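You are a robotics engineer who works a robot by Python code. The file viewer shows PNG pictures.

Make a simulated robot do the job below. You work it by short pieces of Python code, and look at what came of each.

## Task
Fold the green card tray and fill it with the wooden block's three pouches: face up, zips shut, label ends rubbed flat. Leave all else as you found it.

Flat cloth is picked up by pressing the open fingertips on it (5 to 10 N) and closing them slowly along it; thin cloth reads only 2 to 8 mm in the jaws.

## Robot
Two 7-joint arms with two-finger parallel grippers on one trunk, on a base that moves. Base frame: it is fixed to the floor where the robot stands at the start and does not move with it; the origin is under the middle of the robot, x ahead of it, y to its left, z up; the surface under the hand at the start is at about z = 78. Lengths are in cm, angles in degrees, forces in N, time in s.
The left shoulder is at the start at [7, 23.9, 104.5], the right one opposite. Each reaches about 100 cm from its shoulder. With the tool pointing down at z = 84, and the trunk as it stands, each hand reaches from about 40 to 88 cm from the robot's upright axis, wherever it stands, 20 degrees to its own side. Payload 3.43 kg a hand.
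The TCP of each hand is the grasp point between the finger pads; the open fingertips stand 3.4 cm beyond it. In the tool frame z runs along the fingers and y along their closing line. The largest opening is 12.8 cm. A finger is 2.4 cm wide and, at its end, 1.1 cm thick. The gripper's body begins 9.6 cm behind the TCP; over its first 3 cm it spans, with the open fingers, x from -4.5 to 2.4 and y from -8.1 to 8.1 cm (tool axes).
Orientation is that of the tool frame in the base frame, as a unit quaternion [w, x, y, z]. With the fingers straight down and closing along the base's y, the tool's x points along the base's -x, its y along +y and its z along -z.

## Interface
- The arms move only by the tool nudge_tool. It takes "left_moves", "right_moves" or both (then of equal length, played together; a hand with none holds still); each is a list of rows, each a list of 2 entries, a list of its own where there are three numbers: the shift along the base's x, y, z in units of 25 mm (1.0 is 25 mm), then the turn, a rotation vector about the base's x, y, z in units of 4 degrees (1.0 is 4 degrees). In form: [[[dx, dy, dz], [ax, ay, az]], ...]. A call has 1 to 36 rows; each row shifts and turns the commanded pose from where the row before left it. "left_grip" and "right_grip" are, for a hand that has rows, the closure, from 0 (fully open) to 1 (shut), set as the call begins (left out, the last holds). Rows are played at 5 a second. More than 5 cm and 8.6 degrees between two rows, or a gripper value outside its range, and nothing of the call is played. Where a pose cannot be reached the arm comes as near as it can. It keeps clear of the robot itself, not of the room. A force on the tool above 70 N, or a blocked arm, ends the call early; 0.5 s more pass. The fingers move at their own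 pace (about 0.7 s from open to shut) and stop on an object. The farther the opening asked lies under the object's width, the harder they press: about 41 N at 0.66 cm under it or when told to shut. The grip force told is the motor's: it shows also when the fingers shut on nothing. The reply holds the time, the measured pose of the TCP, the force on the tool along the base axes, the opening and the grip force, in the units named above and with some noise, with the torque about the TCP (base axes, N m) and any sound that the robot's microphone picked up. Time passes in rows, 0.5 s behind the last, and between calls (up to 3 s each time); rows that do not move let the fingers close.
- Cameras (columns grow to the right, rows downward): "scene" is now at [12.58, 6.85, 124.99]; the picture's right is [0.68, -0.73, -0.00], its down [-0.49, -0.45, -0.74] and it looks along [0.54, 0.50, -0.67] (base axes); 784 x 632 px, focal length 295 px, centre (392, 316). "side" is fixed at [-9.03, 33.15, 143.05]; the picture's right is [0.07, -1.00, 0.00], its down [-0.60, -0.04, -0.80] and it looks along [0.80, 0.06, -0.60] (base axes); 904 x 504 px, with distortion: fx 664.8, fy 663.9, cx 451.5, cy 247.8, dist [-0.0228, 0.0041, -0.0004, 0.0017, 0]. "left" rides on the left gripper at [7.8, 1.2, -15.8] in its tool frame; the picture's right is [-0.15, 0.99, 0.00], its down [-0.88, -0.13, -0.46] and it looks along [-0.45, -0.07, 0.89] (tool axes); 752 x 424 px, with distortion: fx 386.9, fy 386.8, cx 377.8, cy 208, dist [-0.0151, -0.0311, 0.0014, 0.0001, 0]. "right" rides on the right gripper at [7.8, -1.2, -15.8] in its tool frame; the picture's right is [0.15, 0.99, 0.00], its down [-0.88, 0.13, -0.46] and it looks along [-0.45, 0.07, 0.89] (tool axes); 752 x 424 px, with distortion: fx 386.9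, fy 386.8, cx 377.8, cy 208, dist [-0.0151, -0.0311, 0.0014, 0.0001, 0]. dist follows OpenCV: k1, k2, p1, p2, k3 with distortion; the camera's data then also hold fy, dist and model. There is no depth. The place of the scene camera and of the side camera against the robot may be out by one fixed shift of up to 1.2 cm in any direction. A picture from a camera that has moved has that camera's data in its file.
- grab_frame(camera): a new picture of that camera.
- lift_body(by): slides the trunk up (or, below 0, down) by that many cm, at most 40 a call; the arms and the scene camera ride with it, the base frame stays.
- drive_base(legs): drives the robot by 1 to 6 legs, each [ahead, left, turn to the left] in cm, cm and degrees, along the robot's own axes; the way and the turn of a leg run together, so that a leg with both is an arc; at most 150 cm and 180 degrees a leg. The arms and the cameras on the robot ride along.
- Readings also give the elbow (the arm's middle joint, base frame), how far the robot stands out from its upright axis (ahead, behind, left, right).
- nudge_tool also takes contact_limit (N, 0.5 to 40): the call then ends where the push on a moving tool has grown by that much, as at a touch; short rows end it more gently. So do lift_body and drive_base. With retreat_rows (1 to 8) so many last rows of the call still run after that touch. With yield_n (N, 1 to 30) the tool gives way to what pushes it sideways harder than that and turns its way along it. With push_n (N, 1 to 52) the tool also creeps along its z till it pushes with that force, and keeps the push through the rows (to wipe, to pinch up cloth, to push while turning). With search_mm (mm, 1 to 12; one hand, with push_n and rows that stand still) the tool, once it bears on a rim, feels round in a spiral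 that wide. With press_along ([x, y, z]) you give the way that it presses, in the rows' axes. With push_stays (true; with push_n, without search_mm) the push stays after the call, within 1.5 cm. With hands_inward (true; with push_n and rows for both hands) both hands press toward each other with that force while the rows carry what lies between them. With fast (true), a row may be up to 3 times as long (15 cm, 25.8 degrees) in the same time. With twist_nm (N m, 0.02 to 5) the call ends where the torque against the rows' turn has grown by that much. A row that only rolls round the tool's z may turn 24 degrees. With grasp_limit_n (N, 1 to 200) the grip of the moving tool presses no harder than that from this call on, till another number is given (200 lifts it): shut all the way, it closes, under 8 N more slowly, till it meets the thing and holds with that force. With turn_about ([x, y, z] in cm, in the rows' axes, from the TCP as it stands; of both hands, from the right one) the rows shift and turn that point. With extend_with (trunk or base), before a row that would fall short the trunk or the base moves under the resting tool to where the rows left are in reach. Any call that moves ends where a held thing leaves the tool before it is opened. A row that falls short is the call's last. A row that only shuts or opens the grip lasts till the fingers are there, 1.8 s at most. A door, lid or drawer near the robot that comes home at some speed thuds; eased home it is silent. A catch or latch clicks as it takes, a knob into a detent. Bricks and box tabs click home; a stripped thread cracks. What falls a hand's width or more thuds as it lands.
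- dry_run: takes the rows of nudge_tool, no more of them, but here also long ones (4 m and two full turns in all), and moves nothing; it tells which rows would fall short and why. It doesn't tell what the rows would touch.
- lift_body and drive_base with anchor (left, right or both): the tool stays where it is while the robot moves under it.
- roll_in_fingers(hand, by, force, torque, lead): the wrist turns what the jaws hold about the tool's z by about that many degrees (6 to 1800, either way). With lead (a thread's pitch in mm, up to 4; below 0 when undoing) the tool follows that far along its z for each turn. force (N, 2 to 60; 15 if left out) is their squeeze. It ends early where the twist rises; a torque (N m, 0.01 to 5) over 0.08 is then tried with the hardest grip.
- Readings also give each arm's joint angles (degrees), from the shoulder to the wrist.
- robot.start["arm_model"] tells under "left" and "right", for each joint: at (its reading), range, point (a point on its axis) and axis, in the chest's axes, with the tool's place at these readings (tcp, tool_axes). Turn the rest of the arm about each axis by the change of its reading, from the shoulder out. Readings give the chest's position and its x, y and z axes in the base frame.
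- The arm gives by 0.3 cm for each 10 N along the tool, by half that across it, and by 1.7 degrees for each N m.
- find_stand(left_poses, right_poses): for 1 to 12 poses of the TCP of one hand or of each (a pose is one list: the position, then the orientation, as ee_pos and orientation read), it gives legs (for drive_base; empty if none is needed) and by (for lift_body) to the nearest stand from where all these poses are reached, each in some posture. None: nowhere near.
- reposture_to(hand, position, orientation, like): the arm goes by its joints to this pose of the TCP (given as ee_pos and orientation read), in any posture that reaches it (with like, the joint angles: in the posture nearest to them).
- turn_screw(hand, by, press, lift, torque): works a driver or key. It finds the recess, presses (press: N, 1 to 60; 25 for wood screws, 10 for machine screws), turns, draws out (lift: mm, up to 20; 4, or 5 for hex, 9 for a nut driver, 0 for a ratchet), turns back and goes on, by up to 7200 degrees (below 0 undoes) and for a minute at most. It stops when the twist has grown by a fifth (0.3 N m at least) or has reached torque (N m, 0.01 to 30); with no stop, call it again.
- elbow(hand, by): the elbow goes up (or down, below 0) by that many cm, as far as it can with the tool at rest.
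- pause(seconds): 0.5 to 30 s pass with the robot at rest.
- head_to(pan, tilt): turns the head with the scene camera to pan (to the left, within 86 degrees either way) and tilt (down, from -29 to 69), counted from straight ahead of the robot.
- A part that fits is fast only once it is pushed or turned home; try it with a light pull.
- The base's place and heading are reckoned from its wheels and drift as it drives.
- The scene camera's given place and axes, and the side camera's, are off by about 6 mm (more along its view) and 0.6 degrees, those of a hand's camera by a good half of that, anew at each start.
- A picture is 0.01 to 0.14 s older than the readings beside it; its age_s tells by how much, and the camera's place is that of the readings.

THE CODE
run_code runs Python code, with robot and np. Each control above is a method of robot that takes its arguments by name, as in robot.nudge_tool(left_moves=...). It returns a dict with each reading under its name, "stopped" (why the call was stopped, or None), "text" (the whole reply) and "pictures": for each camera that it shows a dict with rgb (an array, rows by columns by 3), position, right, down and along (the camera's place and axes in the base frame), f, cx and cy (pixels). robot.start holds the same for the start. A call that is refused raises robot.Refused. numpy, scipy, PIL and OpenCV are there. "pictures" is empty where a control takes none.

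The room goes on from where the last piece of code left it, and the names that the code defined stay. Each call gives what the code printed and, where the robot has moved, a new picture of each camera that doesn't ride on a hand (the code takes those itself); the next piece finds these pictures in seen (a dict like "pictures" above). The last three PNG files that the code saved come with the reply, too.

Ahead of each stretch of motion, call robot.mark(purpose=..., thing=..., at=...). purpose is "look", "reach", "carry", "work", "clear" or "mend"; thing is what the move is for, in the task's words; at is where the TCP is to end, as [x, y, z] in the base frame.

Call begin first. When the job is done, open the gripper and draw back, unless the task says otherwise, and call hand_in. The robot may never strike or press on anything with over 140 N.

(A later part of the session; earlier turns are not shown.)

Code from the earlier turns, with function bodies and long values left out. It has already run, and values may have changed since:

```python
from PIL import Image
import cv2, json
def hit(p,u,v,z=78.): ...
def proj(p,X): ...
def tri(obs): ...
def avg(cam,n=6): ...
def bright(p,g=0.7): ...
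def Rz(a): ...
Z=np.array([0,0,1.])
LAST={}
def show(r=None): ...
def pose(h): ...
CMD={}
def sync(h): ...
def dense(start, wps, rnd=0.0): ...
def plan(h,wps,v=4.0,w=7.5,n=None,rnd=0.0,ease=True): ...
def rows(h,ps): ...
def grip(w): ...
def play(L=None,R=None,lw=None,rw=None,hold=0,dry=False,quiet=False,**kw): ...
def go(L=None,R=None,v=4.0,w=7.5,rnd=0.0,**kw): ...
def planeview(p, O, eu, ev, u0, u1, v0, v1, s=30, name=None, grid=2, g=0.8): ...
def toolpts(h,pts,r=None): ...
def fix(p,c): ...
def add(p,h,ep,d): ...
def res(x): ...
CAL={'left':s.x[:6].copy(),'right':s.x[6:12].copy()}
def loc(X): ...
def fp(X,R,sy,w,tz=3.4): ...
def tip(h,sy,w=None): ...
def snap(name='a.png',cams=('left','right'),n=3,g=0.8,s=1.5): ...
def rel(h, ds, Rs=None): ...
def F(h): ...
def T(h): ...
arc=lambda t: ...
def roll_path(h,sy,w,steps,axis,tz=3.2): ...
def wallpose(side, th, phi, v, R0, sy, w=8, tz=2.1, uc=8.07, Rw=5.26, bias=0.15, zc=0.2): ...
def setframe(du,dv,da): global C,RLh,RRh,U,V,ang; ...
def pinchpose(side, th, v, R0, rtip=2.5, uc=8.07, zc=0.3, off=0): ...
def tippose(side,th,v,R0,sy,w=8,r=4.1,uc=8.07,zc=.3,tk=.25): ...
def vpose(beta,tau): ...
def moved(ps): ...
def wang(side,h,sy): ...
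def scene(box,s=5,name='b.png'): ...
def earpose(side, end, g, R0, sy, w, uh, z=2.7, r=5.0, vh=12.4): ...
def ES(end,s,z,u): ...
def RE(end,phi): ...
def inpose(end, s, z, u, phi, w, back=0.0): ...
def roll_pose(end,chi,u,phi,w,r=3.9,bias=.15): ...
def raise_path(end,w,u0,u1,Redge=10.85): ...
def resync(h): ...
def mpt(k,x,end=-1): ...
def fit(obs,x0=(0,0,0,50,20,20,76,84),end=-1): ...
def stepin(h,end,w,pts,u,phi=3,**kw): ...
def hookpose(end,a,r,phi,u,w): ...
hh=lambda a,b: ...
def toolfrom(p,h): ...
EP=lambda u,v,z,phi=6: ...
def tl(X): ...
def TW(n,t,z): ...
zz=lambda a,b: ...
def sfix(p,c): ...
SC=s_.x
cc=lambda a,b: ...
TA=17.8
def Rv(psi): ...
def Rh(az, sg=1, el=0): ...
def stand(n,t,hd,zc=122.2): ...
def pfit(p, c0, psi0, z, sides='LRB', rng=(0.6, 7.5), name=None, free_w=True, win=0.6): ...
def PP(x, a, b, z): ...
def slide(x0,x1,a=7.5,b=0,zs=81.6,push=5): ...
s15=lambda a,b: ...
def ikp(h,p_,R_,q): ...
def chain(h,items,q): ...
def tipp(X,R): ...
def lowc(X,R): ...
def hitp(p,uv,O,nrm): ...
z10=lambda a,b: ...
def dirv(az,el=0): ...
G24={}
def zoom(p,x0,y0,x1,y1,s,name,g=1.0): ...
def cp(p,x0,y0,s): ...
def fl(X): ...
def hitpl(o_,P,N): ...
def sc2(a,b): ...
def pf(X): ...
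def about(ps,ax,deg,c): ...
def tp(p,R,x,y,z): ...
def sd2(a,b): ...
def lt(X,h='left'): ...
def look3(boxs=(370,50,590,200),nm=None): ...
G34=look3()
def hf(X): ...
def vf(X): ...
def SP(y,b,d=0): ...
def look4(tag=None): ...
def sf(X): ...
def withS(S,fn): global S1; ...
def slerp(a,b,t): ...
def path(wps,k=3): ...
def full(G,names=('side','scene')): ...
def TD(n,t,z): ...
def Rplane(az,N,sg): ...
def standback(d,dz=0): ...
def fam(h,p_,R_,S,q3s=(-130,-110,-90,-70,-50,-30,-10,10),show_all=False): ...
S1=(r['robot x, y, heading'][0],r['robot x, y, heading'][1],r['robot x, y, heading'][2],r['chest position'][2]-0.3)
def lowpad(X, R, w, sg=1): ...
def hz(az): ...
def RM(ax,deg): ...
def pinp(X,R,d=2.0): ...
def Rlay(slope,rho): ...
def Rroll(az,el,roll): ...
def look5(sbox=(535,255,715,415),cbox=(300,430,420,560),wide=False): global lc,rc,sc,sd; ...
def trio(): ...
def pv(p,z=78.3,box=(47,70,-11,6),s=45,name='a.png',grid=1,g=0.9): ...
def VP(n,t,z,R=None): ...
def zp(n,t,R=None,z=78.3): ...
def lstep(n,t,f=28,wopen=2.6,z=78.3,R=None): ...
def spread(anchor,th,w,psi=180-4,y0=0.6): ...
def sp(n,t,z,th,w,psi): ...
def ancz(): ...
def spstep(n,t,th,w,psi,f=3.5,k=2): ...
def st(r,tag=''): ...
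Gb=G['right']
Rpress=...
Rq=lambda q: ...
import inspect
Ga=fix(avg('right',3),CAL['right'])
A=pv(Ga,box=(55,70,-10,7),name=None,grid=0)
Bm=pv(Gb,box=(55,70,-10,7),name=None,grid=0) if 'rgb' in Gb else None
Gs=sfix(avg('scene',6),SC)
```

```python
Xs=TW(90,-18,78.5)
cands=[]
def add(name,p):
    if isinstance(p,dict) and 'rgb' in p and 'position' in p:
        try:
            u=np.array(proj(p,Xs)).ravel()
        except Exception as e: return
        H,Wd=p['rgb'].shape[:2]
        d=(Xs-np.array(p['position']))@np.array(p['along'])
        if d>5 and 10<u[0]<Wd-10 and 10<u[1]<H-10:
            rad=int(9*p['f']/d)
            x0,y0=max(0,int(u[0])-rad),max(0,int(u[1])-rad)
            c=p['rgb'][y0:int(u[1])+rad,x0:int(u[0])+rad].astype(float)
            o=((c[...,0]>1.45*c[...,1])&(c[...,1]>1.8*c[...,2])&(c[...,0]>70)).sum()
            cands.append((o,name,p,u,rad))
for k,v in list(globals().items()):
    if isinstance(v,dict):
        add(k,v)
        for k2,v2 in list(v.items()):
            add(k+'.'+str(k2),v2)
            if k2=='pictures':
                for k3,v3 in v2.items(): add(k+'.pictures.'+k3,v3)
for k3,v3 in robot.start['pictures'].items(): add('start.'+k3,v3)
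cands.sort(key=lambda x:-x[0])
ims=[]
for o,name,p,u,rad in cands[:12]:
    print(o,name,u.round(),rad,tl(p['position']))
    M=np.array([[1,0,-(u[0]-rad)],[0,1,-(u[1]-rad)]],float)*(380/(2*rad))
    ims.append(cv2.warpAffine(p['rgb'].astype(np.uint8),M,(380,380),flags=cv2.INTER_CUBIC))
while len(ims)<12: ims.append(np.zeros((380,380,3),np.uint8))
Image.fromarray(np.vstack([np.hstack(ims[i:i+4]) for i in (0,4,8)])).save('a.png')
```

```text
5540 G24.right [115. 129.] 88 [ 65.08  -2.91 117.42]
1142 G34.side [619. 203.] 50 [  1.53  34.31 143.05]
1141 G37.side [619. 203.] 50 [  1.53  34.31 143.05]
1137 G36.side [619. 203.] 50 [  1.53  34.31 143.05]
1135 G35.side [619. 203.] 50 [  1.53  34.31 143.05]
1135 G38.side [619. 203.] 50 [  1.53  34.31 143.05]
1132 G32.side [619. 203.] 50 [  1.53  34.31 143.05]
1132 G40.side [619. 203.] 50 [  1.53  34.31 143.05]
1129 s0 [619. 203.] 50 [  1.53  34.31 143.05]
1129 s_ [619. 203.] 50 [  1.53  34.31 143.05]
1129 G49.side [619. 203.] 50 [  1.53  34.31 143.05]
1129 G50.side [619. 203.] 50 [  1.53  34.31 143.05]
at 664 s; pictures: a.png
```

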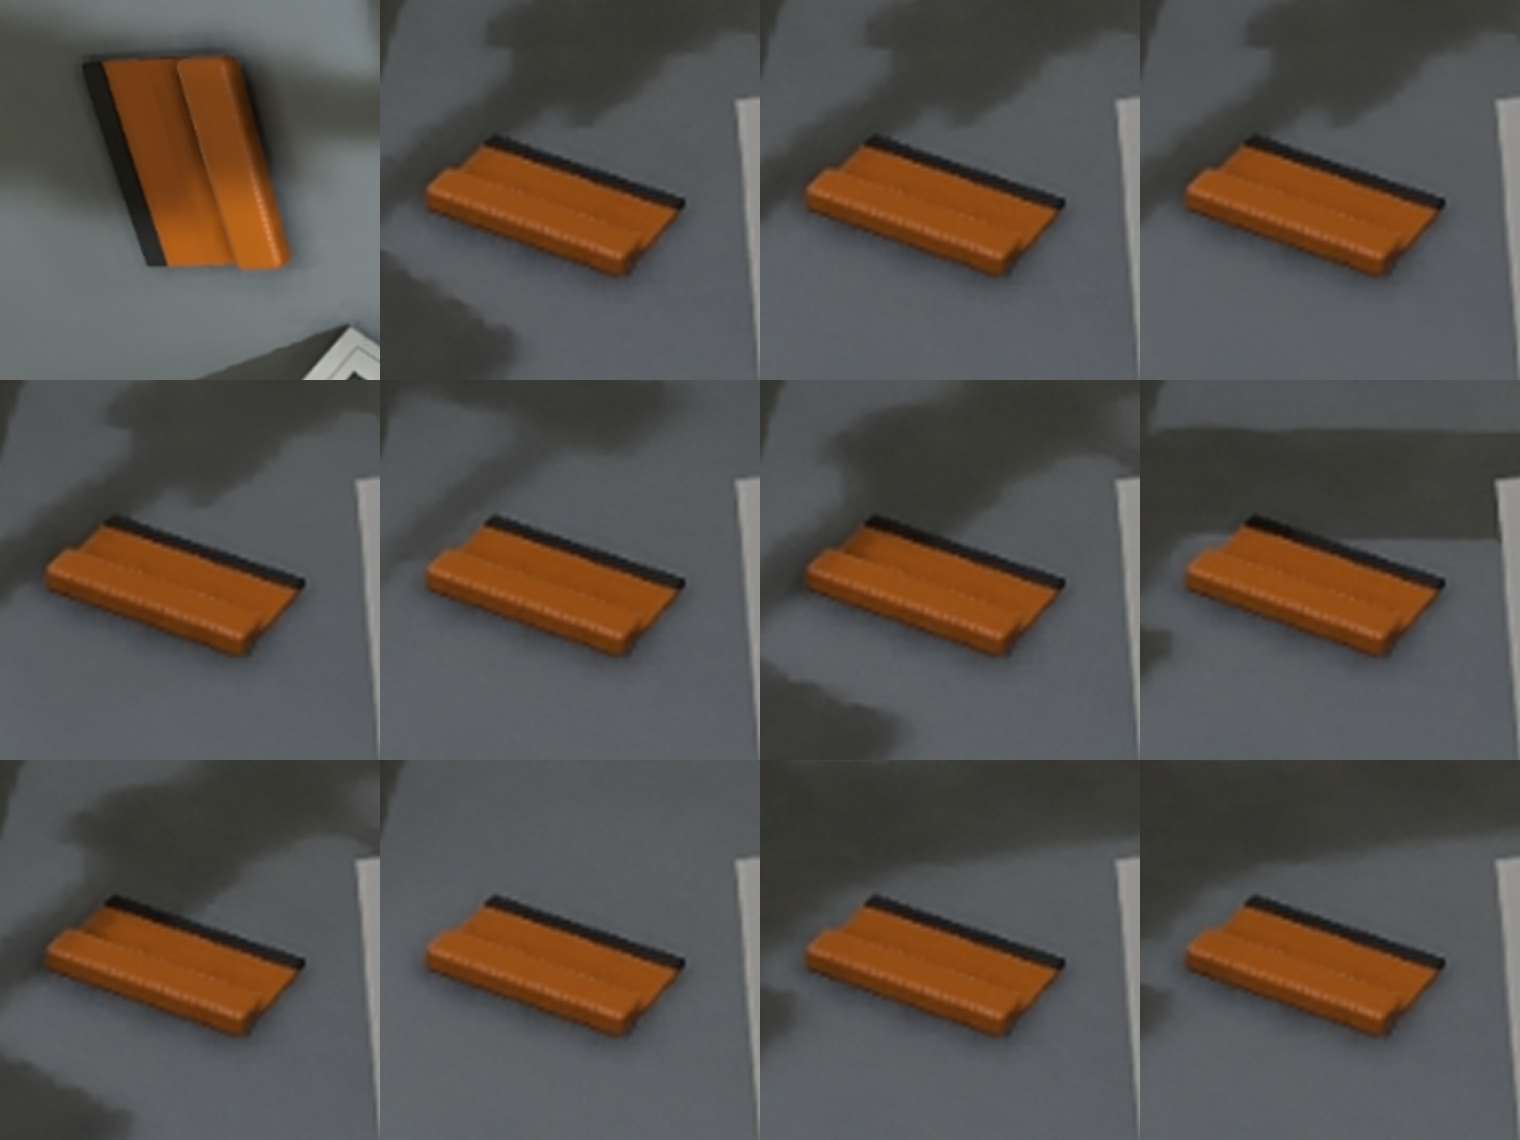

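```python
p1=G24['right']; p2=G34['side']
zoom(p1,50,55,180,175,8,'a.png',0.8)
zoom(p2,575,180,665,235,12,'b.png',0.8)
A1=pv(p1,z=78.3,box=(81,99,-27,-9),s=40,name=None,grid=1); A2=pv(p2,z=78.3,box=(81,99,-27,-9),s=40,name=None,grid=1)
Image.fromarray(np.hstack([A1,A2])).save('c.png')
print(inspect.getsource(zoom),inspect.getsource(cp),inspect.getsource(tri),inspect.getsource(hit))
```

```text
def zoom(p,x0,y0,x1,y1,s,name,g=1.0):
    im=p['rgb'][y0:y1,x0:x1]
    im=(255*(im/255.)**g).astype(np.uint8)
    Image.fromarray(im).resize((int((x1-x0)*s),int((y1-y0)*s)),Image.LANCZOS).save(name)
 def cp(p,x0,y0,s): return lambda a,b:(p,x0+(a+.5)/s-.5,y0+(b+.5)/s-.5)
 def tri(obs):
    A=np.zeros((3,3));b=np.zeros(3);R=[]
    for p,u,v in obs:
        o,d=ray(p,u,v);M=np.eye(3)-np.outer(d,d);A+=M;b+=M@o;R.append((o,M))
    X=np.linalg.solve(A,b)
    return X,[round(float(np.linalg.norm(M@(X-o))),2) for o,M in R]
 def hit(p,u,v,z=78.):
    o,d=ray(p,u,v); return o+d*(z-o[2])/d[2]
at 664 s; pictures: a.png, b.png, c.png
```

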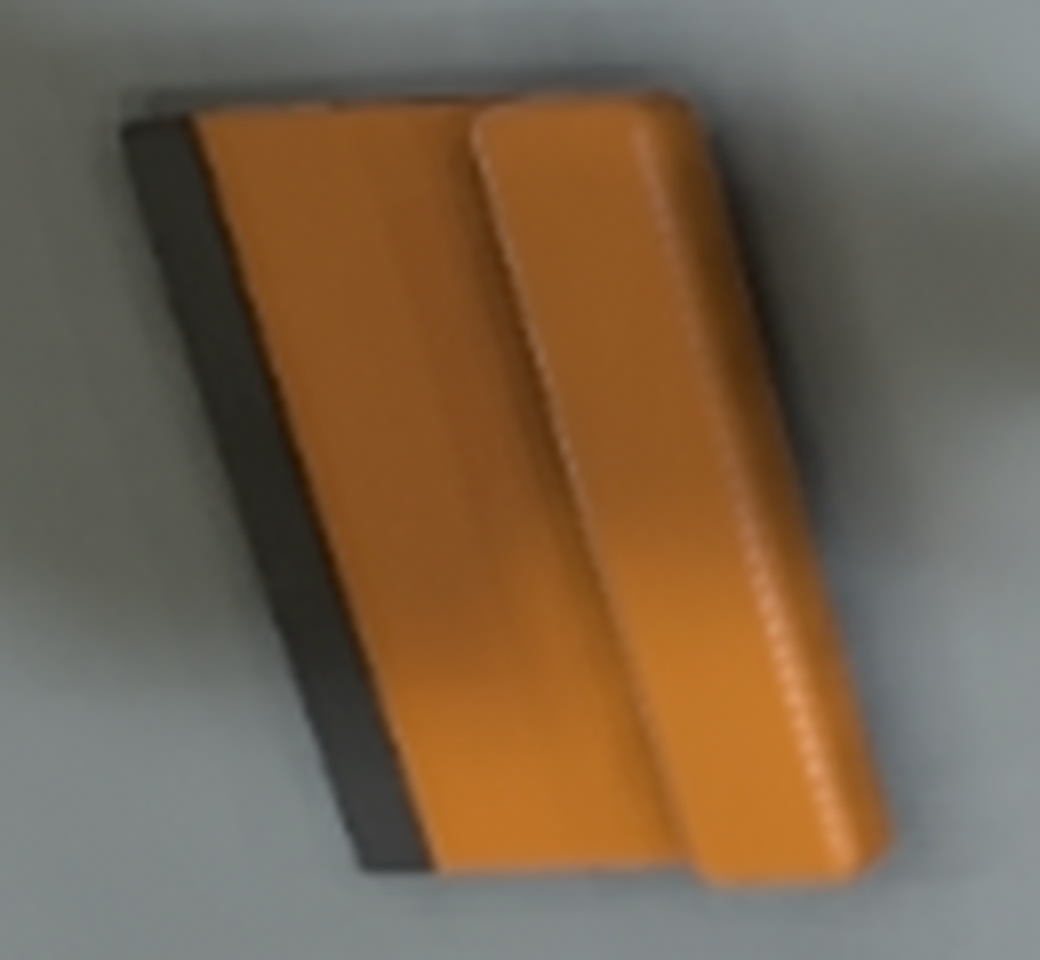

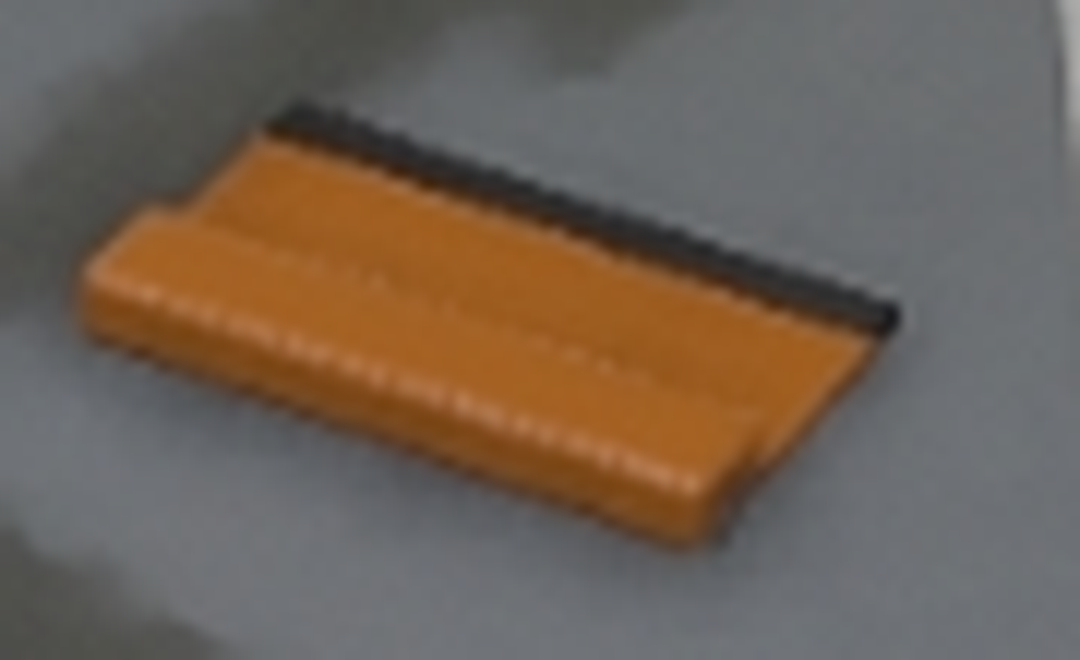

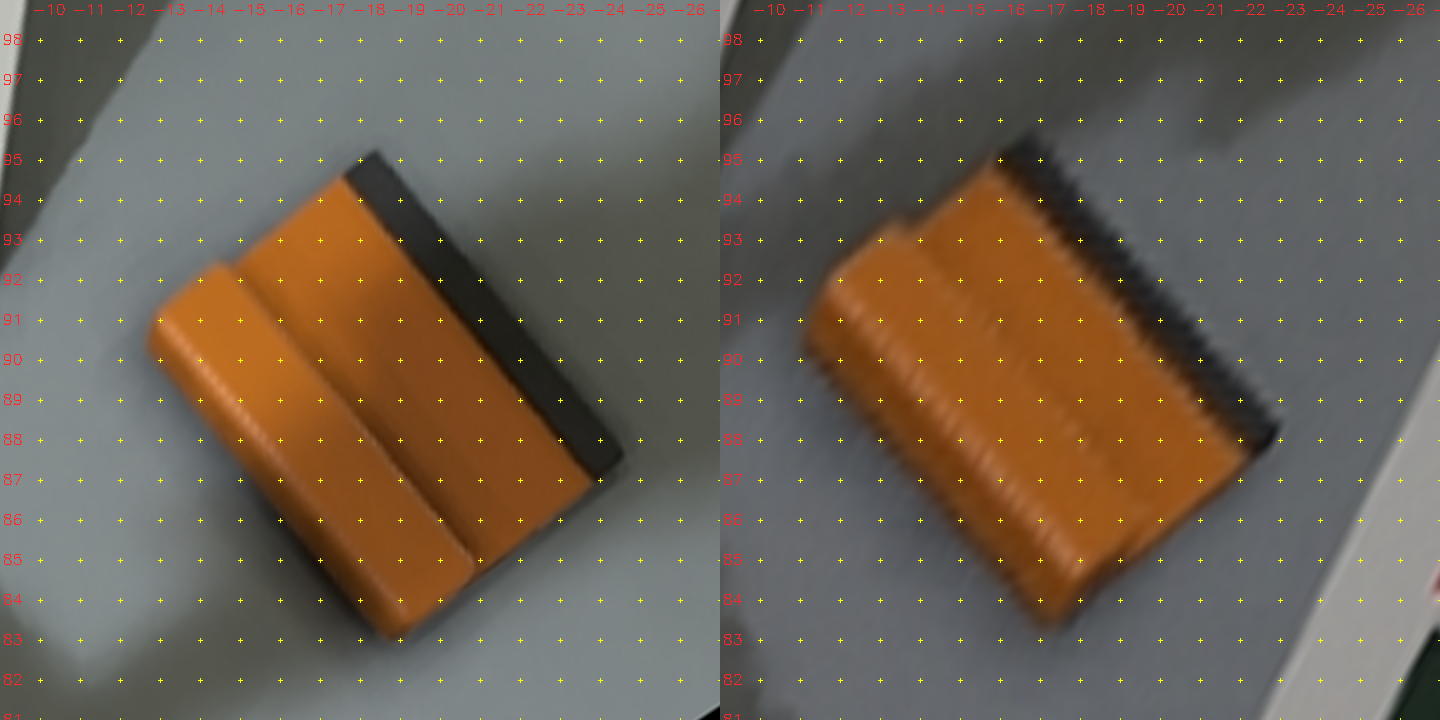

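```python
SQ0=TW(87.6,-16.75,78.05+0.65); AZ0=-51
def Rsq(az,alpha=0,roll=0):
    # squeegee frame: x=bar->felt, z=up when flat; alpha: felt down; roll: about the horizontal felt direction
    f=hz(az); e=np.cross(Z,f); R=np.array([f,e,Z]).T
    return RM(f,roll)@RM(e,alpha)@R
def Rgrip(beta,camback=True):
    # tool in squeegee frame
    z=np.array([np.sin(np.radians(beta)),0,-np.cos(np.radians(beta))]); x=np.array([-np.cos(np.radians(beta)),0,-np.sin(np.radians(beta))])
    if not camback: x=-x
    return np.array([x,np.cross(z,x),z]).T
for cb in (True,False):
  for beta in (0,20):
    print('camback',cb,'beta',beta)
    Rg=Rgrip(beta,cb)
    print('  pick'); fam('right',*tipp(SQ0-0.3*Z,Rsq(AZ0)@Rg),S1,q3s=(-90,-70,-50,-30))
    print('  use'); fam('right',*tipp(TW(66,-1,81.5),Rsq(174,35)@Rg),S1,q3s=(-90,-70,-50,-30))
```

```text
camback True beta 0
  pick
    [ 63.  49. -90.  62.  84. -64. 100.] mg 51 elbow [ 65. -38. 120.]
    [ 63.  49. -90.  62. -96.  64. -80.] mg 51 elbow [ 65. -38. 120.]
    [ 54.  48. -70.  62.  72. -72.  98.] mg 43 elbow [ 64. -38. 117.]
    [  54.   48.  -70.   62. -108.   72.  -82.] mg 43 elbow [ 64. -38. 117.]
    [ 45.  45. -50.  62.  61. -80.  95.] mg 35 elbow [ 62. -38. 113.]
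    [  45.   45.  -50.   62. -119.   80.  -85.] mg 35 elbow [ 62. -38. 113.]
    [ 38.  38. -30.  62.  47. -89.  89.] mg 26 elbow [ 60. -36. 108.]
    [  38.   39.  -30.   62. -133.   89.  -91.] mg 26 elbow [ 60. -36. 108.]
  use
    [ 50.  36. -90. 112.  21. -99. -60.] mg 16 elbow [ 62. -31. 111.]
    [  50.   36.  -90.  112. -159.   99.  120.] mg 5 elbow [ 62. -31. 111.]
    [  36.   34.  -70.  112.   11. -104.  -75.] mg 11 elbow [ 57. -33. 104.]
    [  22.   27.  -50.  112.   -1. -105.  -93.] mg 10 elbow [ 49. -33.  98.]
    [  10.   14.  -30.  112.  -16. -102. -114.] mg 13 elbow [ 39. -29.  93.]
    [ 10.  14. -30. 112. 164. 102.  66.] mg 0 elbow [ 39. -29.  93.]
camback True beta 20
  pick
    [ 62.  45. -90.  71.  58. -74. 121.] mg 41 elbow [ 65. -35. 119.]
    [  62.   45.  -90.   71. -122.   74.  -59.] mg 41 elbow [ 65. -35. 119.]
    [ 51.  44. -70.  71.  48. -82. 115.] mg 33 elbow [ 63. -36. 114.]
    [  51.   44.  -70.   71. -132.   82.  -65.] mg 32 elbow [ 63. -36. 114.]
    [ 42.  40. -50.  71.  37. -89. 107.] mg 26 elbow [ 61. -35. 110.]
    [  42.   40.  -50.   71. -143.   89.  -73.] mg 21 elbow [ 61. -35. 110.]
    [ 35.  33. -30.  71.  22. -95.  97.] mg 20 elbow [ 57. -33. 105.]
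    [  35.   33.  -30.   71. -158.   95.  -83.] mg 6 elbow [ 57. -33. 105.]
  use
    [ 59.  41. -90. 108.  47. -84. -67.] mg 31 elbow [ 65. -33. 116.]
    [  59.   41.  -90.  108. -133.   84.  113.] mg 31 elbow [ 65. -33. 116.]
    [ 44.  39. -70. 108.  40. -93. -77.] mg 22 elbow [ 61. -34. 110.]
    [  44.   39.  -70.  108. -140.   93.  103.] mg 22 elbow [ 61. -34. 110.]
    [  31.   33.  -50.  108.   30. -102.  -90.] mg 13 elbow [ 55. -34. 103.]
    [  31.   33.  -50.  108. -150.  102.   90.] mg 13 elbow [ 55. -34. 103.]
    [  20.   21.  -30.  108.   15. -109. -108.] mg 6 elbow [ 48. -30.  97.]
camback False beta 0
  pick
    [ 63.  49. -90.  62.  84. -64. -80.] mg 51 elbow [ 65. -38. 120.]
    [ 63.  49. -90.  62. -96.  64. 100.] mg 51 elbow [ 65. -38. 120.]
    [ 54.  48. -70.  62.  73. -72. -82.] mg 43 elbow [ 64. -38. 117.]
    [  54.   48.  -70.   62. -107.   72.   98.] mg 43 elbow [ 64. -38. 117.]
    [ 45.  45. -50.  62.  61. -80. -85.] mg 35 elbow [ 62. -38. 113.]
    [  45.   45.  -50.   62. -119.   80.   95.] mg 35 elbow [ 62. -38. 113.]
    [ 38.  38. -30.  62.  47. -89. -91.] mg 26 elbow [ 60. -36. 109.]
    [  38.   39.  -30.   62. -133.   89.   89.] mg 26 elbow [ 60. -36. 109.]
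  use
    [ 50.  36. -90. 112.  21. -99. 120.] mg 16 elbow [ 62. -31. 111.]
    [  50.   36.  -90.  112. -159.   99.  -60.] mg 5 elbow [ 62. -31. 111.]
    [  36.   34.  -70.  112.   11. -104.  105.] mg 11 elbow [ 57. -33. 104.]
    [  22.   27.  -50.  112.   -1. -105.   87.] mg 10 elbow [ 49. -33.  98.]
    [  10.   14.  -30.  112.  -16. -102.   66.] mg 13 elbow [ 39. -29.  93.]
    [  10.   14.  -30.  112.  164.  102. -114.] mg 0 elbow [ 39. -29.  93.]
camback False beta 20
  pick
    [ 62.  45. -90.  71.  58. -74. -59.] mg 41 elbow [ 65. -35. 119.]
    [  62.   46.  -90.   71. -122.   74.  121.] mg 41 elbow [ 65. -35. 119.]
    [ 51.  44. -70.  71.  48. -82. -65.] mg 33 elbow [ 63. -36. 114.]
    [  51.   44.  -70.   71. -132.   82.  115.] mg 32 elbow [ 63. -36. 114.]
    [ 42.  40. -50.  71.  37. -89. -73.] mg 26 elbow [ 61. -35. 110.]
    [  42.   40.  -50.   71. -143.   89.  107.] mg 21 elbow [ 61. -35. 110.]
    [ 35.  33. -30.  71.  22. -95. -83.] mg 20 elbow [ 57. -33. 105.]
    [  35.   33.  -30.   71. -158.   95.   97.] mg 6 elbow [ 57. -33. 105.]
  use
    [ 59.  41. -90. 108.  47. -84. 113.] mg 31 elbow [ 65. -33. 116.]
    [  59.   41.  -90.  108. -133.   84.  -67.] mg 31 elbow [ 65. -33. 116.]
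    [ 44.  39. -70. 108.  40. -93. 103.] mg 22 elbow [ 61. -34. 110.]
    [  44.   39.  -70.  108. -140.   93.  -77.] mg 22 elbow [ 61. -34. 110.]
    [  31.   33.  -50.  108.   30. -102.   90.] mg 13 elbow [ 55. -34. 103.]
    [  31.   33.  -50.  108. -150.  102.  -90.] mg 13 elbow [ 55. -34. 103.]
    [  20.   21.  -30.  108.   15. -109.   72.] mg 6 elbow [ 48. -30.  97.]
at 664 s; pictures: none, as the robot has not moved
```

```python
BETA=30; RG=Rgrip(BETA,False)
TIPS=np.array([0.74,0,0.8-0.62])     # fingertip midpoint in the squeegee frame (origin: bar centre)
FELT=np.array([6.05,0,-0.15])
def sqpose(O,Rs): return tipp(O+Rs@TIPS,Rs@RG)
def feltpose(X,az,alpha,roll,side):
    Rs=Rsq(az,alpha,roll); return sqpose(X-Rs@(FELT+[0,side*5.0,0]),Rs)
SQ0=TW(87.6,-16.75,78.05+0.62)
pick=sqpose(SQ0,Rsq(AZ0))
pre=(pick[0]-pick[1][:,2]*5+Z*1,pick[1])
Rm=slerp(CMD['right'],pre,0.5)[1]
app=[VP(63,-1,85.5,Rpress),tipp(TW(77,-4,87),Rm),pre]
turn=[sqpose(TW(85,-13,85),Rsq(-58,15)),sqpose(TW(78,-3,88),Rsq(-110,38)),sqpose(TW(69,-1,87),Rsq(-160,38)),feltpose(TW(59.2,5.2,80.5),173,38,-3,-1)]
print('felt corner side -1:',tl(Rsq(173,38,-3)@np.array([0,-5,0])))
q0=np.array(LAST['right_joint angles'])
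chain('right',path([CMD['right']]+app+[pick]+turn+[feltpose(TW(69,4,78.3),173,38,-3,-1),feltpose(TW(58,-6.3,78.3),173,38,3,1)],2),q0)
ps=[]
W_=[CMD['right']]+app+[pick]+turn+[feltpose(TW(69,4,78.3),173,38,-3,-1),feltpose(TW(58,-6.3,78.3),173,38,3,1)]
ps=[x[1:] for x in path(W_,3)]
play(R=ps,dry=True)
def Rflat(az,el):
    z=Rz(TA+az)@np.array([np.cos(np.radians(el)),0,-np.sin(np.radians(el))]); x=Z-z*(Z@z); x/=np.linalg.norm(x); return np.array([x,np.cross(z,x),z]).T
LA=tipp(TW(57.8,-0.4,80.5),Rflat(-7,25))
chain('left',path([CMD['left'],tipp(TW(52,-0.5,82),slerp(CMD['left'],LA,0.3)[1]),LA],3),np.array(LAST['left_joint angles']))
```

```text
felt corner side -1: [0.61 4.96 0.26]
0.1      [ 43.  40. -63. 108.  56. -95. -82.] e 0.00 mg 19 elbow [ 61. -35. 110.] wrist [ 61.  -1. 110.]
0.2      [ 48.  41. -65. 108.  59. -94. -82.] e 0.00 mg 20 elbow [ 62. -35. 112.] wrist [ 63.  -1. 113.]
1.1      [ 53.  42. -70. 101.  57. -94. -75.] e 0.00 mg 20 elbow [ 64. -34. 115.] wrist [ 67.  -0. 113.]
1.2      [ 59.  41. -74.  93.  54. -94. -68.] e 0.00 mg 20 elbow [ 65. -32. 117.] wrist [ 72.   1. 113.]
2.1      [ 58.  43. -76.  88.  48. -94. -62.] e 0.00 mg 20 elbow [ 65. -34. 117.] wrist [ 74.  -2. 110.]
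2.2      [ 57.  44. -76.  80.  43. -93. -56.] e 0.00 mg 21 elbow [ 65. -35. 117.] wrist [ 78.  -5. 108.]
3.1      [ 55.  43. -77.  76.  42. -89. -57.] e 0.00 mg 25 elbow [ 64. -34. 116.] wrist [ 79.  -6. 105.]
3.2      [ 54.  42. -77.  72.  42. -85. -58.] e 0.00 mg 29 elbow [ 64. -34. 115.] wrist [ 80.  -7. 102.]
4.1      [ 55.  44. -73.  75.  49. -88. -58.] e 0.00 mg 26 elbow [ 64. -35. 116.] wrist [ 81.  -7. 107.]
4.2      [ 56.  46. -69.  78.  56. -90. -57.] e 0.00 mg 24 elbow [ 65. -36. 117.] wrist [ 82.  -8. 111.]
5.1      [ 53.  46. -61.  83.  61. -89. -29.] e 0.00 mg 25 elbow [ 64. -37. 116.] wrist [ 80.  -7. 113.]
5.2      [ 47.  46. -53.  92.  62. -86.   0.] e 0.00 mg 28 elbow [ 62. -38. 114.] wrist [ 76.  -7. 114.]
6.1      [ 42.  43. -51. 101.  54. -91.  33.] e 0.00 mg 23 elbow [ 61. -37. 111.] wrist [ 70.  -5. 114.]
6.2      [ 44.  42. -58. 107.  51. -94.  68.] e 0.00 mg 20 elbow [ 61. -36. 111.] wrist [ 65.  -3. 113.]
7.1      [ 43.  41. -61. 110.  49. -94.  86.] e 0.00 mg 20 elbow [ 61. -36. 110.] wrist [ 62.  -2. 112.]
7.2      [ 42.  40. -65. 113.  46. -94. 104.] e 0.00 mg 20 elbow [ 60. -35. 109.] wrist [ 59.  -1. 110.]
8.1      [ 44.  41. -64. 105.  48. -90.  97.] e 0.00 mg 24 elbow [ 61. -36. 110.] wrist [ 64.  -2. 109.]
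8.2      [ 45.  42. -63.  97.  50. -85.  90.] e 0.00 mg 29 elbow [ 61. -36. 111.] wrist [ 68.  -3. 108.]
9.1      [ 44.  40. -65. 103.  48. -91.  97.] e 0.00 mg 23 elbow [ 61. -35. 110.] wrist [ 64.  -1. 108.]
9.2      [ 47.  39. -72. 108.  49. -94. 105.] e 0.00 mg 20 elbow [ 61. -33. 111.] wrist [ 59.   0. 108.]
every row is in reach
0.1      [-14.  -4. -33.  85. 143. -14. -57.] e 0.00 mg 18 elbow [-5.  3. 92.] wrist [26.  2. 80.]
0.2      [-16.  -3. -36.  90. 143.  -7. -47.] e 0.00 mg 19 elbow [-7.  3. 92.] wrist [26.  1. 83.]
0.3      [-16.  -1. -39.  96. 143.   1. -37.] e 0.00 mg 20 elbow [-8.  4. 92.] wrist [25.  1. 85.]
1.1      [-11.   1. -44.  97. 143.  14. -13.] e 0.00 mg 20 elbow [-5.  6. 91.] wrist [28.  1. 88.]
1.2      [  2.   7. -58.  99. 144.  31.  22.] e 0.00 mg 19 elbow [-0. 15. 91.] wrist [30.  1. 90.]
1.3      [ 26.  13. -85.  98. 150.  47.  67.] e 0.01 mg 13 elbow [10. 27. 96.] wrist [34.  3. 92.]
at 664 s; pictures: scene, side
```

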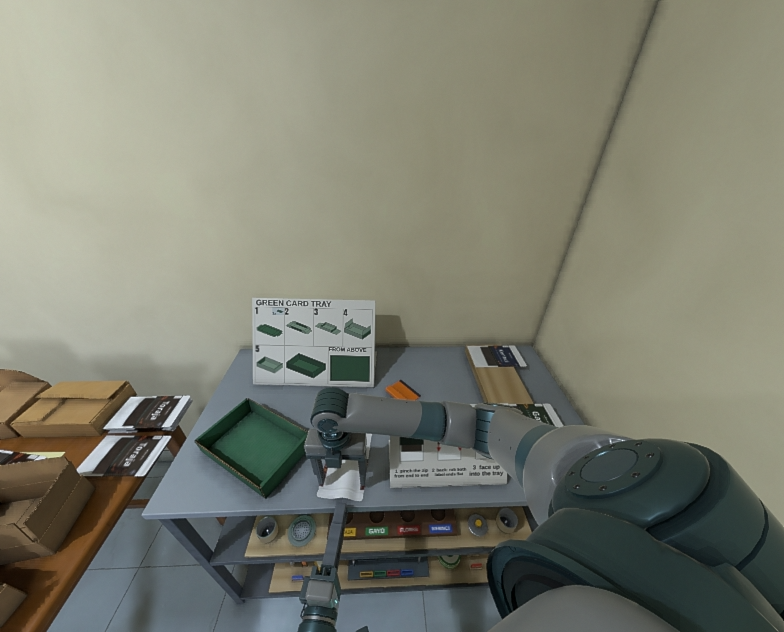

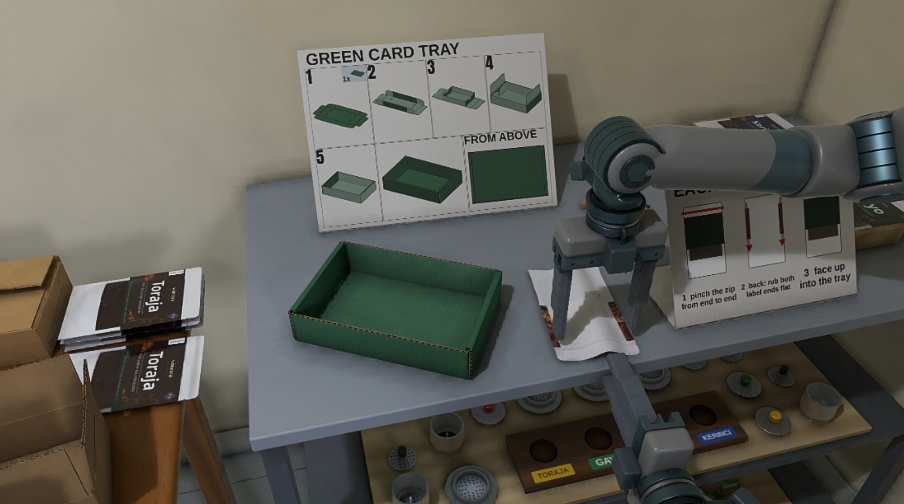

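```python
robot.mark(purpose='reach',thing='squeegee',at=list(map(float,pick[0])))
app=[VP(60.5,-0.8,84,Rpress),tipp(TW(77,-3,87),Rm),pre]
r=go(R=app,v=3.5,w=7,rnd=4,rw=12.0,quiet=True); st(r); print(r['right_joint angles'],tl(r['right_elbow']))
Gq=fix(avg('right',3),CAL['right'])
Image.fromarray(bright(Gq,0.8)['rgb']).resize((1504,848),Image.LANCZOS).save('b.png')
pv(Gq,z=78.5,box=(80,99,-28,-8),s=40,name='a.png')
```

```text
666.4 L w 3.03 g 0.0 F [-0.63 -0.64  0.4 ] | R F [-0.37 -0.51  0.3 ] T [-0.01  0.01 -0.02] [ 91.3  -11.47  83.29] [ 82.03 -19.02  83.39] None
[42.0, 38.1, -49.0, 80.0, 26.2, -101.5, -68.6] [ 60.51 -33.68 109.3 ]
at 666 s; pictures: scene, side, b.png, a.png
```

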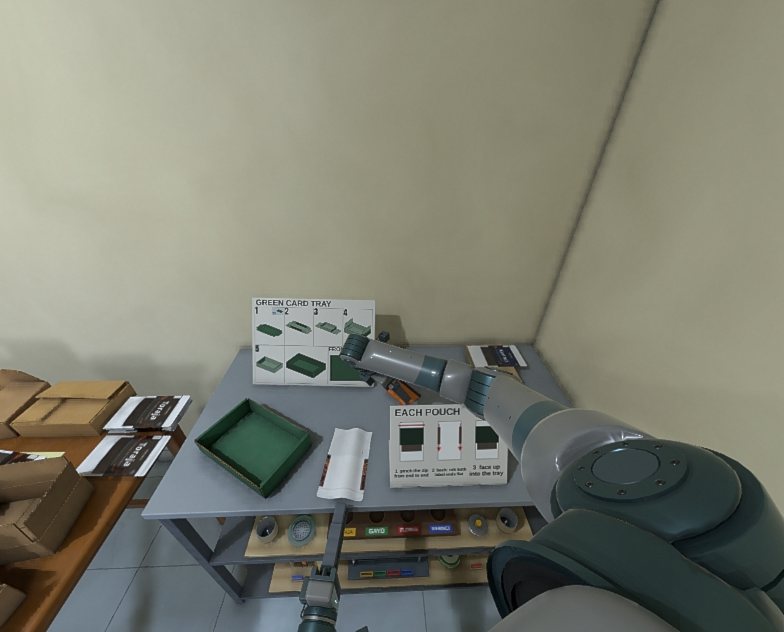

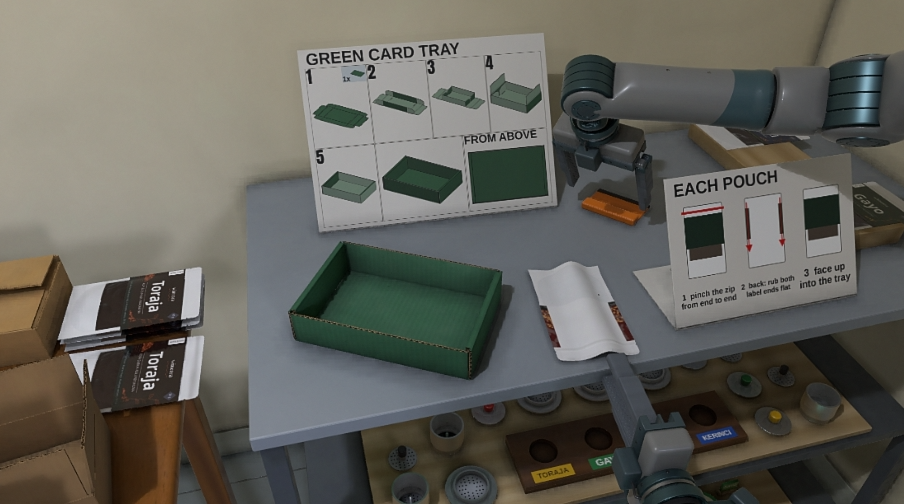

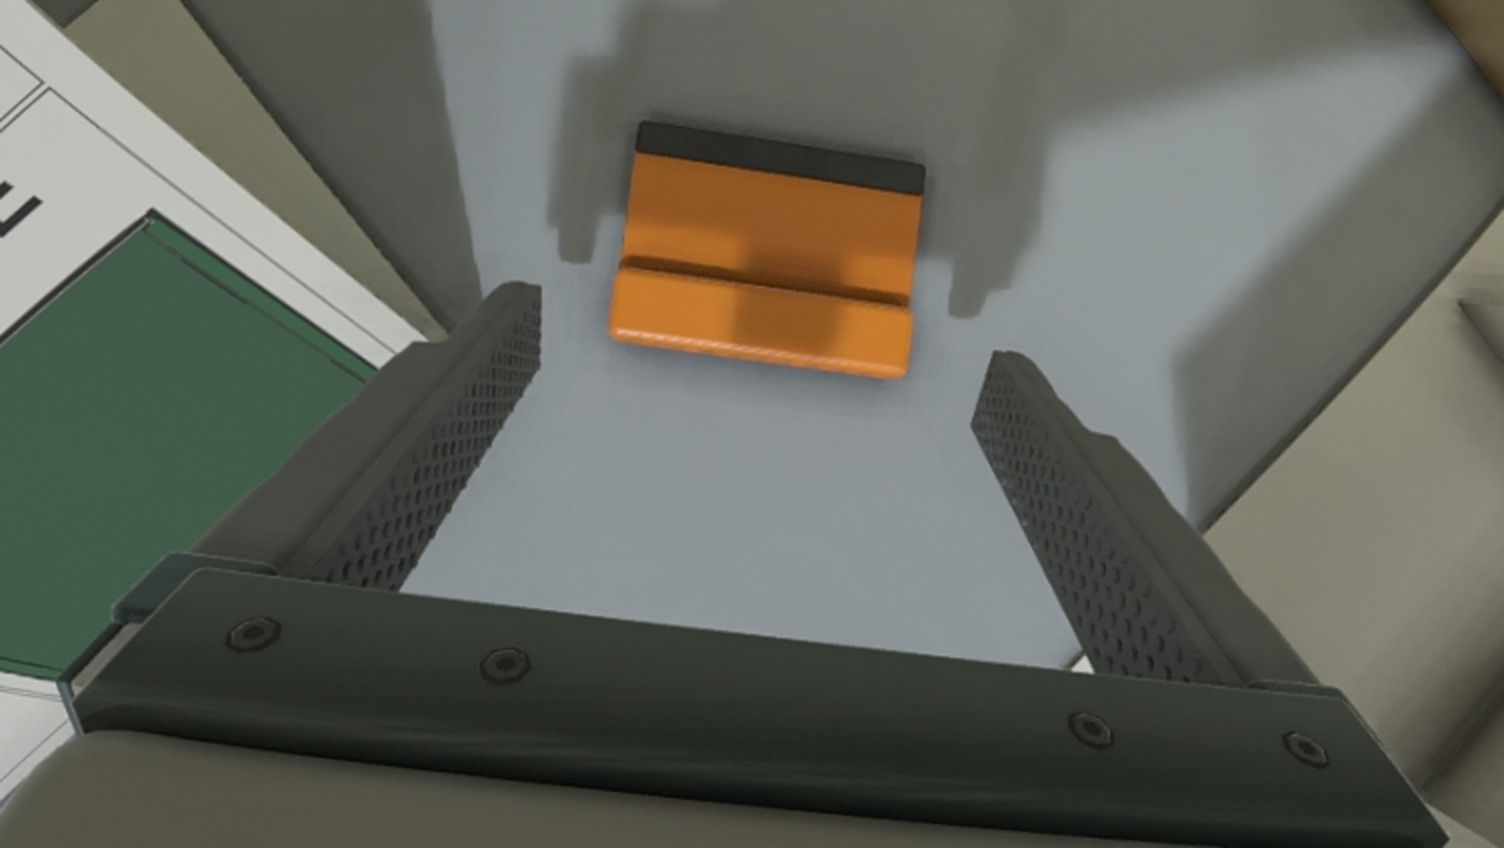

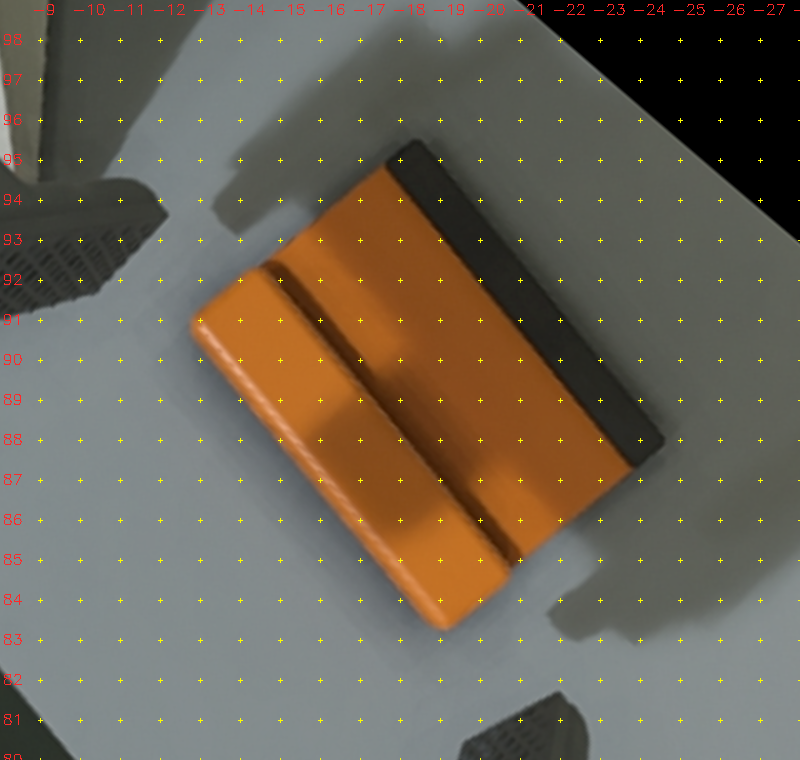

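```python
SQ0=TW(88.0,-16.92,78.05+0.62); AZ0=-50.5
pick=sqpose(SQ0,Rsq(AZ0))
robot.mark(purpose='reach',thing='squeegee',at=list(map(float,pick[0])))
r=go(R=[pick],v=1.5,w=7,quiet=True,contact_limit=5); st(r)
r=play(R=[CMD['right']]*3,rw=0,grasp_limit_n=200,quiet=True); st(r); print(r['right_gripper_width'],r['right_grip_force'])
Gq=fix(avg('right',2),CAL['right'])
Image.fromarray(bright(Gq,0.8)['rgb']).resize((1504,848),Image.LANCZOS).save('b.png')
```

```text
669.4 L w 3.03 g 0.1 F [-0.06 -0.51 -0.3 ] | R F [ 1.43 -0.77  0.2 ] T [-0.03 -0.01  0.  ] [ 92.82 -13.45  78.69] [ 83.65 -21.11  78.77] stopped in row 6 (right hand): the force on the tool changed
 671.0 L w 3.04 g 0.5 F [-1.23  0.08 -0.1 ] | R F [-0.38 -0.19 -0.9 ] T [-0.01  0.01 -0.01] [ 92.03 -14.15  78.68] [ 84.45 -20.48  78.79] None
9.88 41.3
at 671 s; pictures: scene, side, b.png
```

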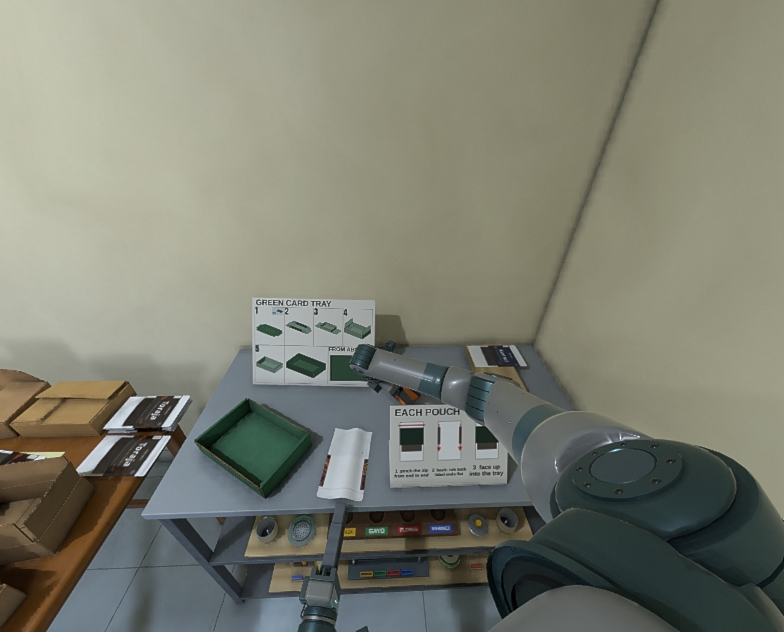

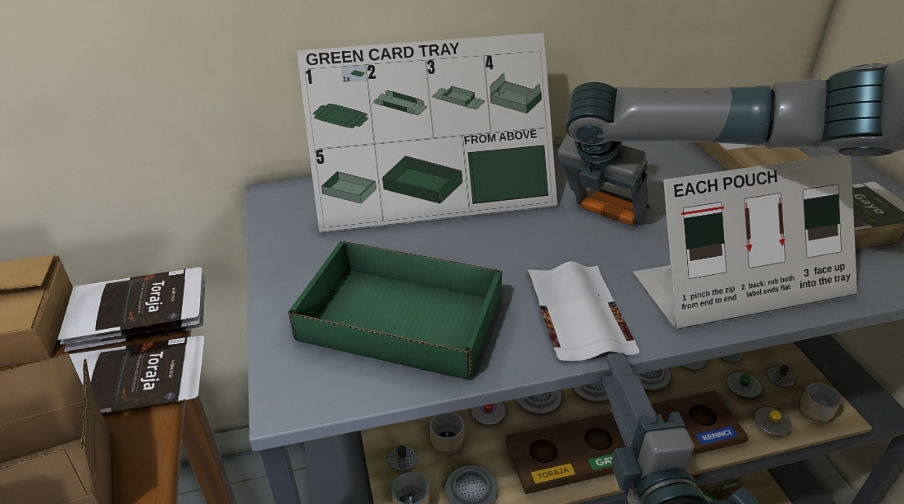

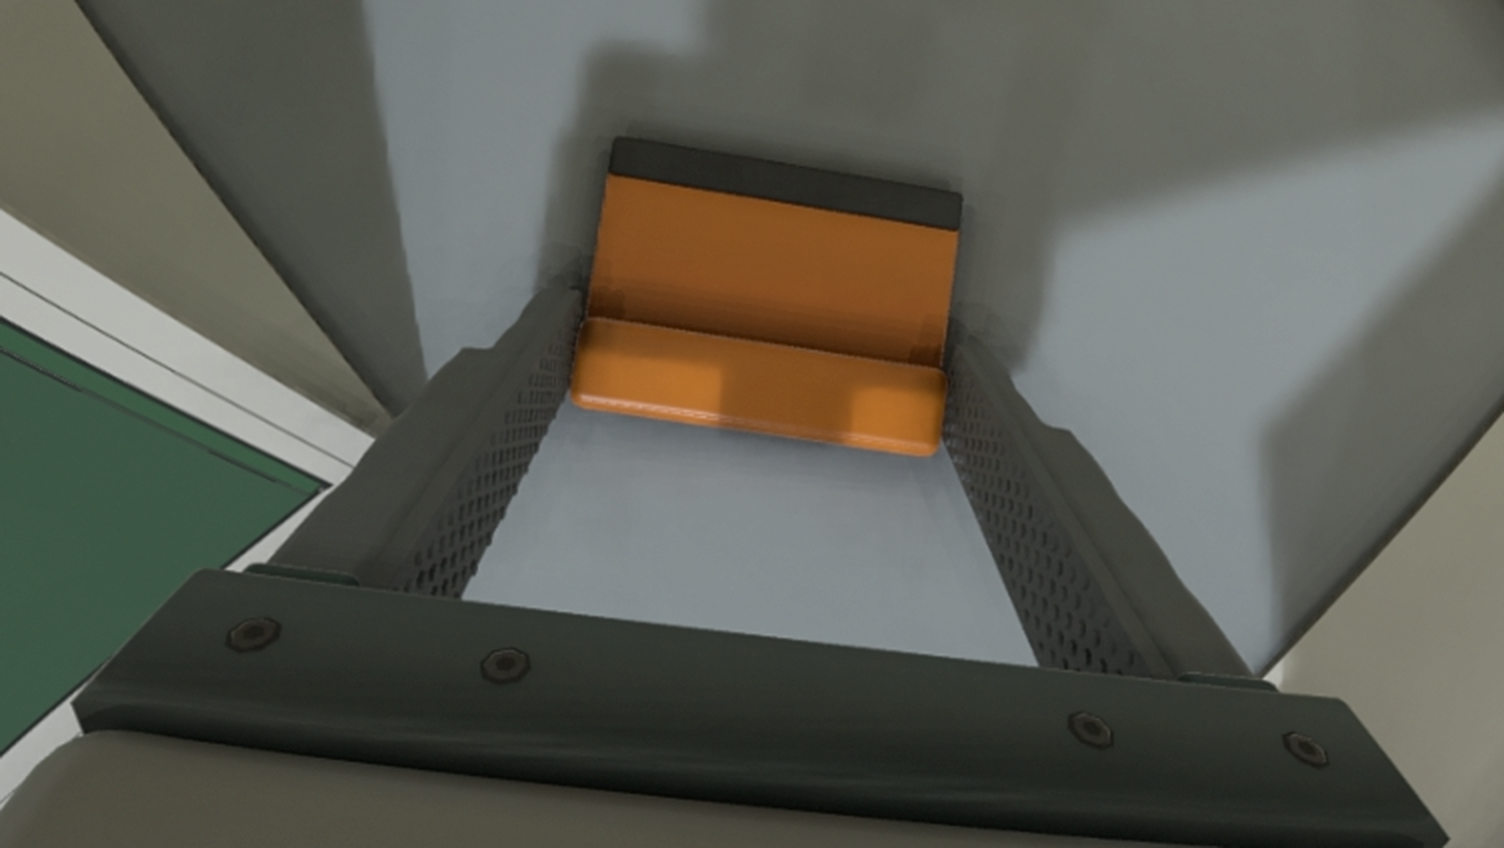

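```python
PICK=pose('right'); PICKC=CMD['right']
def feltmeas(G_,uv1,uv2,z):
    a=hit(G_,*uv1,z);b=hit(G_,*uv2,z); return a,b
for z in (78.2,78.4,78.6,78.8):
    a,b=feltmeas(Gq,(613/2,137/2),(963/2,192/2),z); print(z,tl(a),tl(b),np.linalg.norm(a-b).round(2),(PICK[1].T@(a-PICK[0])).round(2),(PICK[1].T@(b-PICK[0])).round(2))
for z in (79.0,79.2,79.4):
    a,b=feltmeas(Gq,(569/2,402/2),(941/2,457/2),z); print('back',z,tl(a),tl(b),np.linalg.norm(a-b).round(2))
print('model',[(RG.T@(FELT+[0,s*5,0]-TIPS)+[0,0,3.4]).round(2) for s in (1,-1)])
Gs=sfix(avg('scene',5),SC); Gd=avg('side',4); Gl=fix(avg('left',2),CAL['left'])
A1=pv(Gs,box=(52,80,-12,10),s=30,name=None,grid=2); A2=pv(Gd,box=(52,80,-12,10),s=30,name=None,grid=2)
Image.fromarray(np.hstack([A1,A2])).save('a.png')
Image.fromarray(bright(Gl,0.8)['rgb']).resize((1504,848),Image.LANCZOS).save('b.png')
```

```text
78.2 [ 95.53 -18.52  78.2 ] [ 87.86 -24.91  78.2 ] 9.99 [ 4.62 -4.84  6.58] [4.56 5.15 6.67]
78.4 [ 95.46 -18.48  78.4 ] [ 87.86 -24.81  78.4 ] 9.9 [ 4.65 -4.8   6.37] [4.6  5.09 6.46]
78.6 [ 95.38 -18.44  78.6 ] [ 87.86 -24.71  78.6 ] 9.8 [ 4.69 -4.77  6.16] [4.63 5.03 6.24]
78.8 [ 95.31 -18.4   78.8 ] [ 87.85 -24.61  78.8 ] 9.71 [ 4.72 -4.73  5.95] [4.66 4.98 6.03]
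back 79.0 [ 90.75 -12.77  79.  ] [ 82.98 -19.06  79.  ] 10.0
back 79.2 [ 90.72 -12.78  79.2 ] [ 83.02 -19.02  79.2 ] 9.9
back 79.4 [ 90.68 -12.8   79.4 ] [ 83.07 -18.97  79.4 ] 9.8
model [array([ 4.43, -5.  ,  6.34]), array([4.43, 5.  , 6.34])]
at 671 s; pictures: a.png, b.png
```

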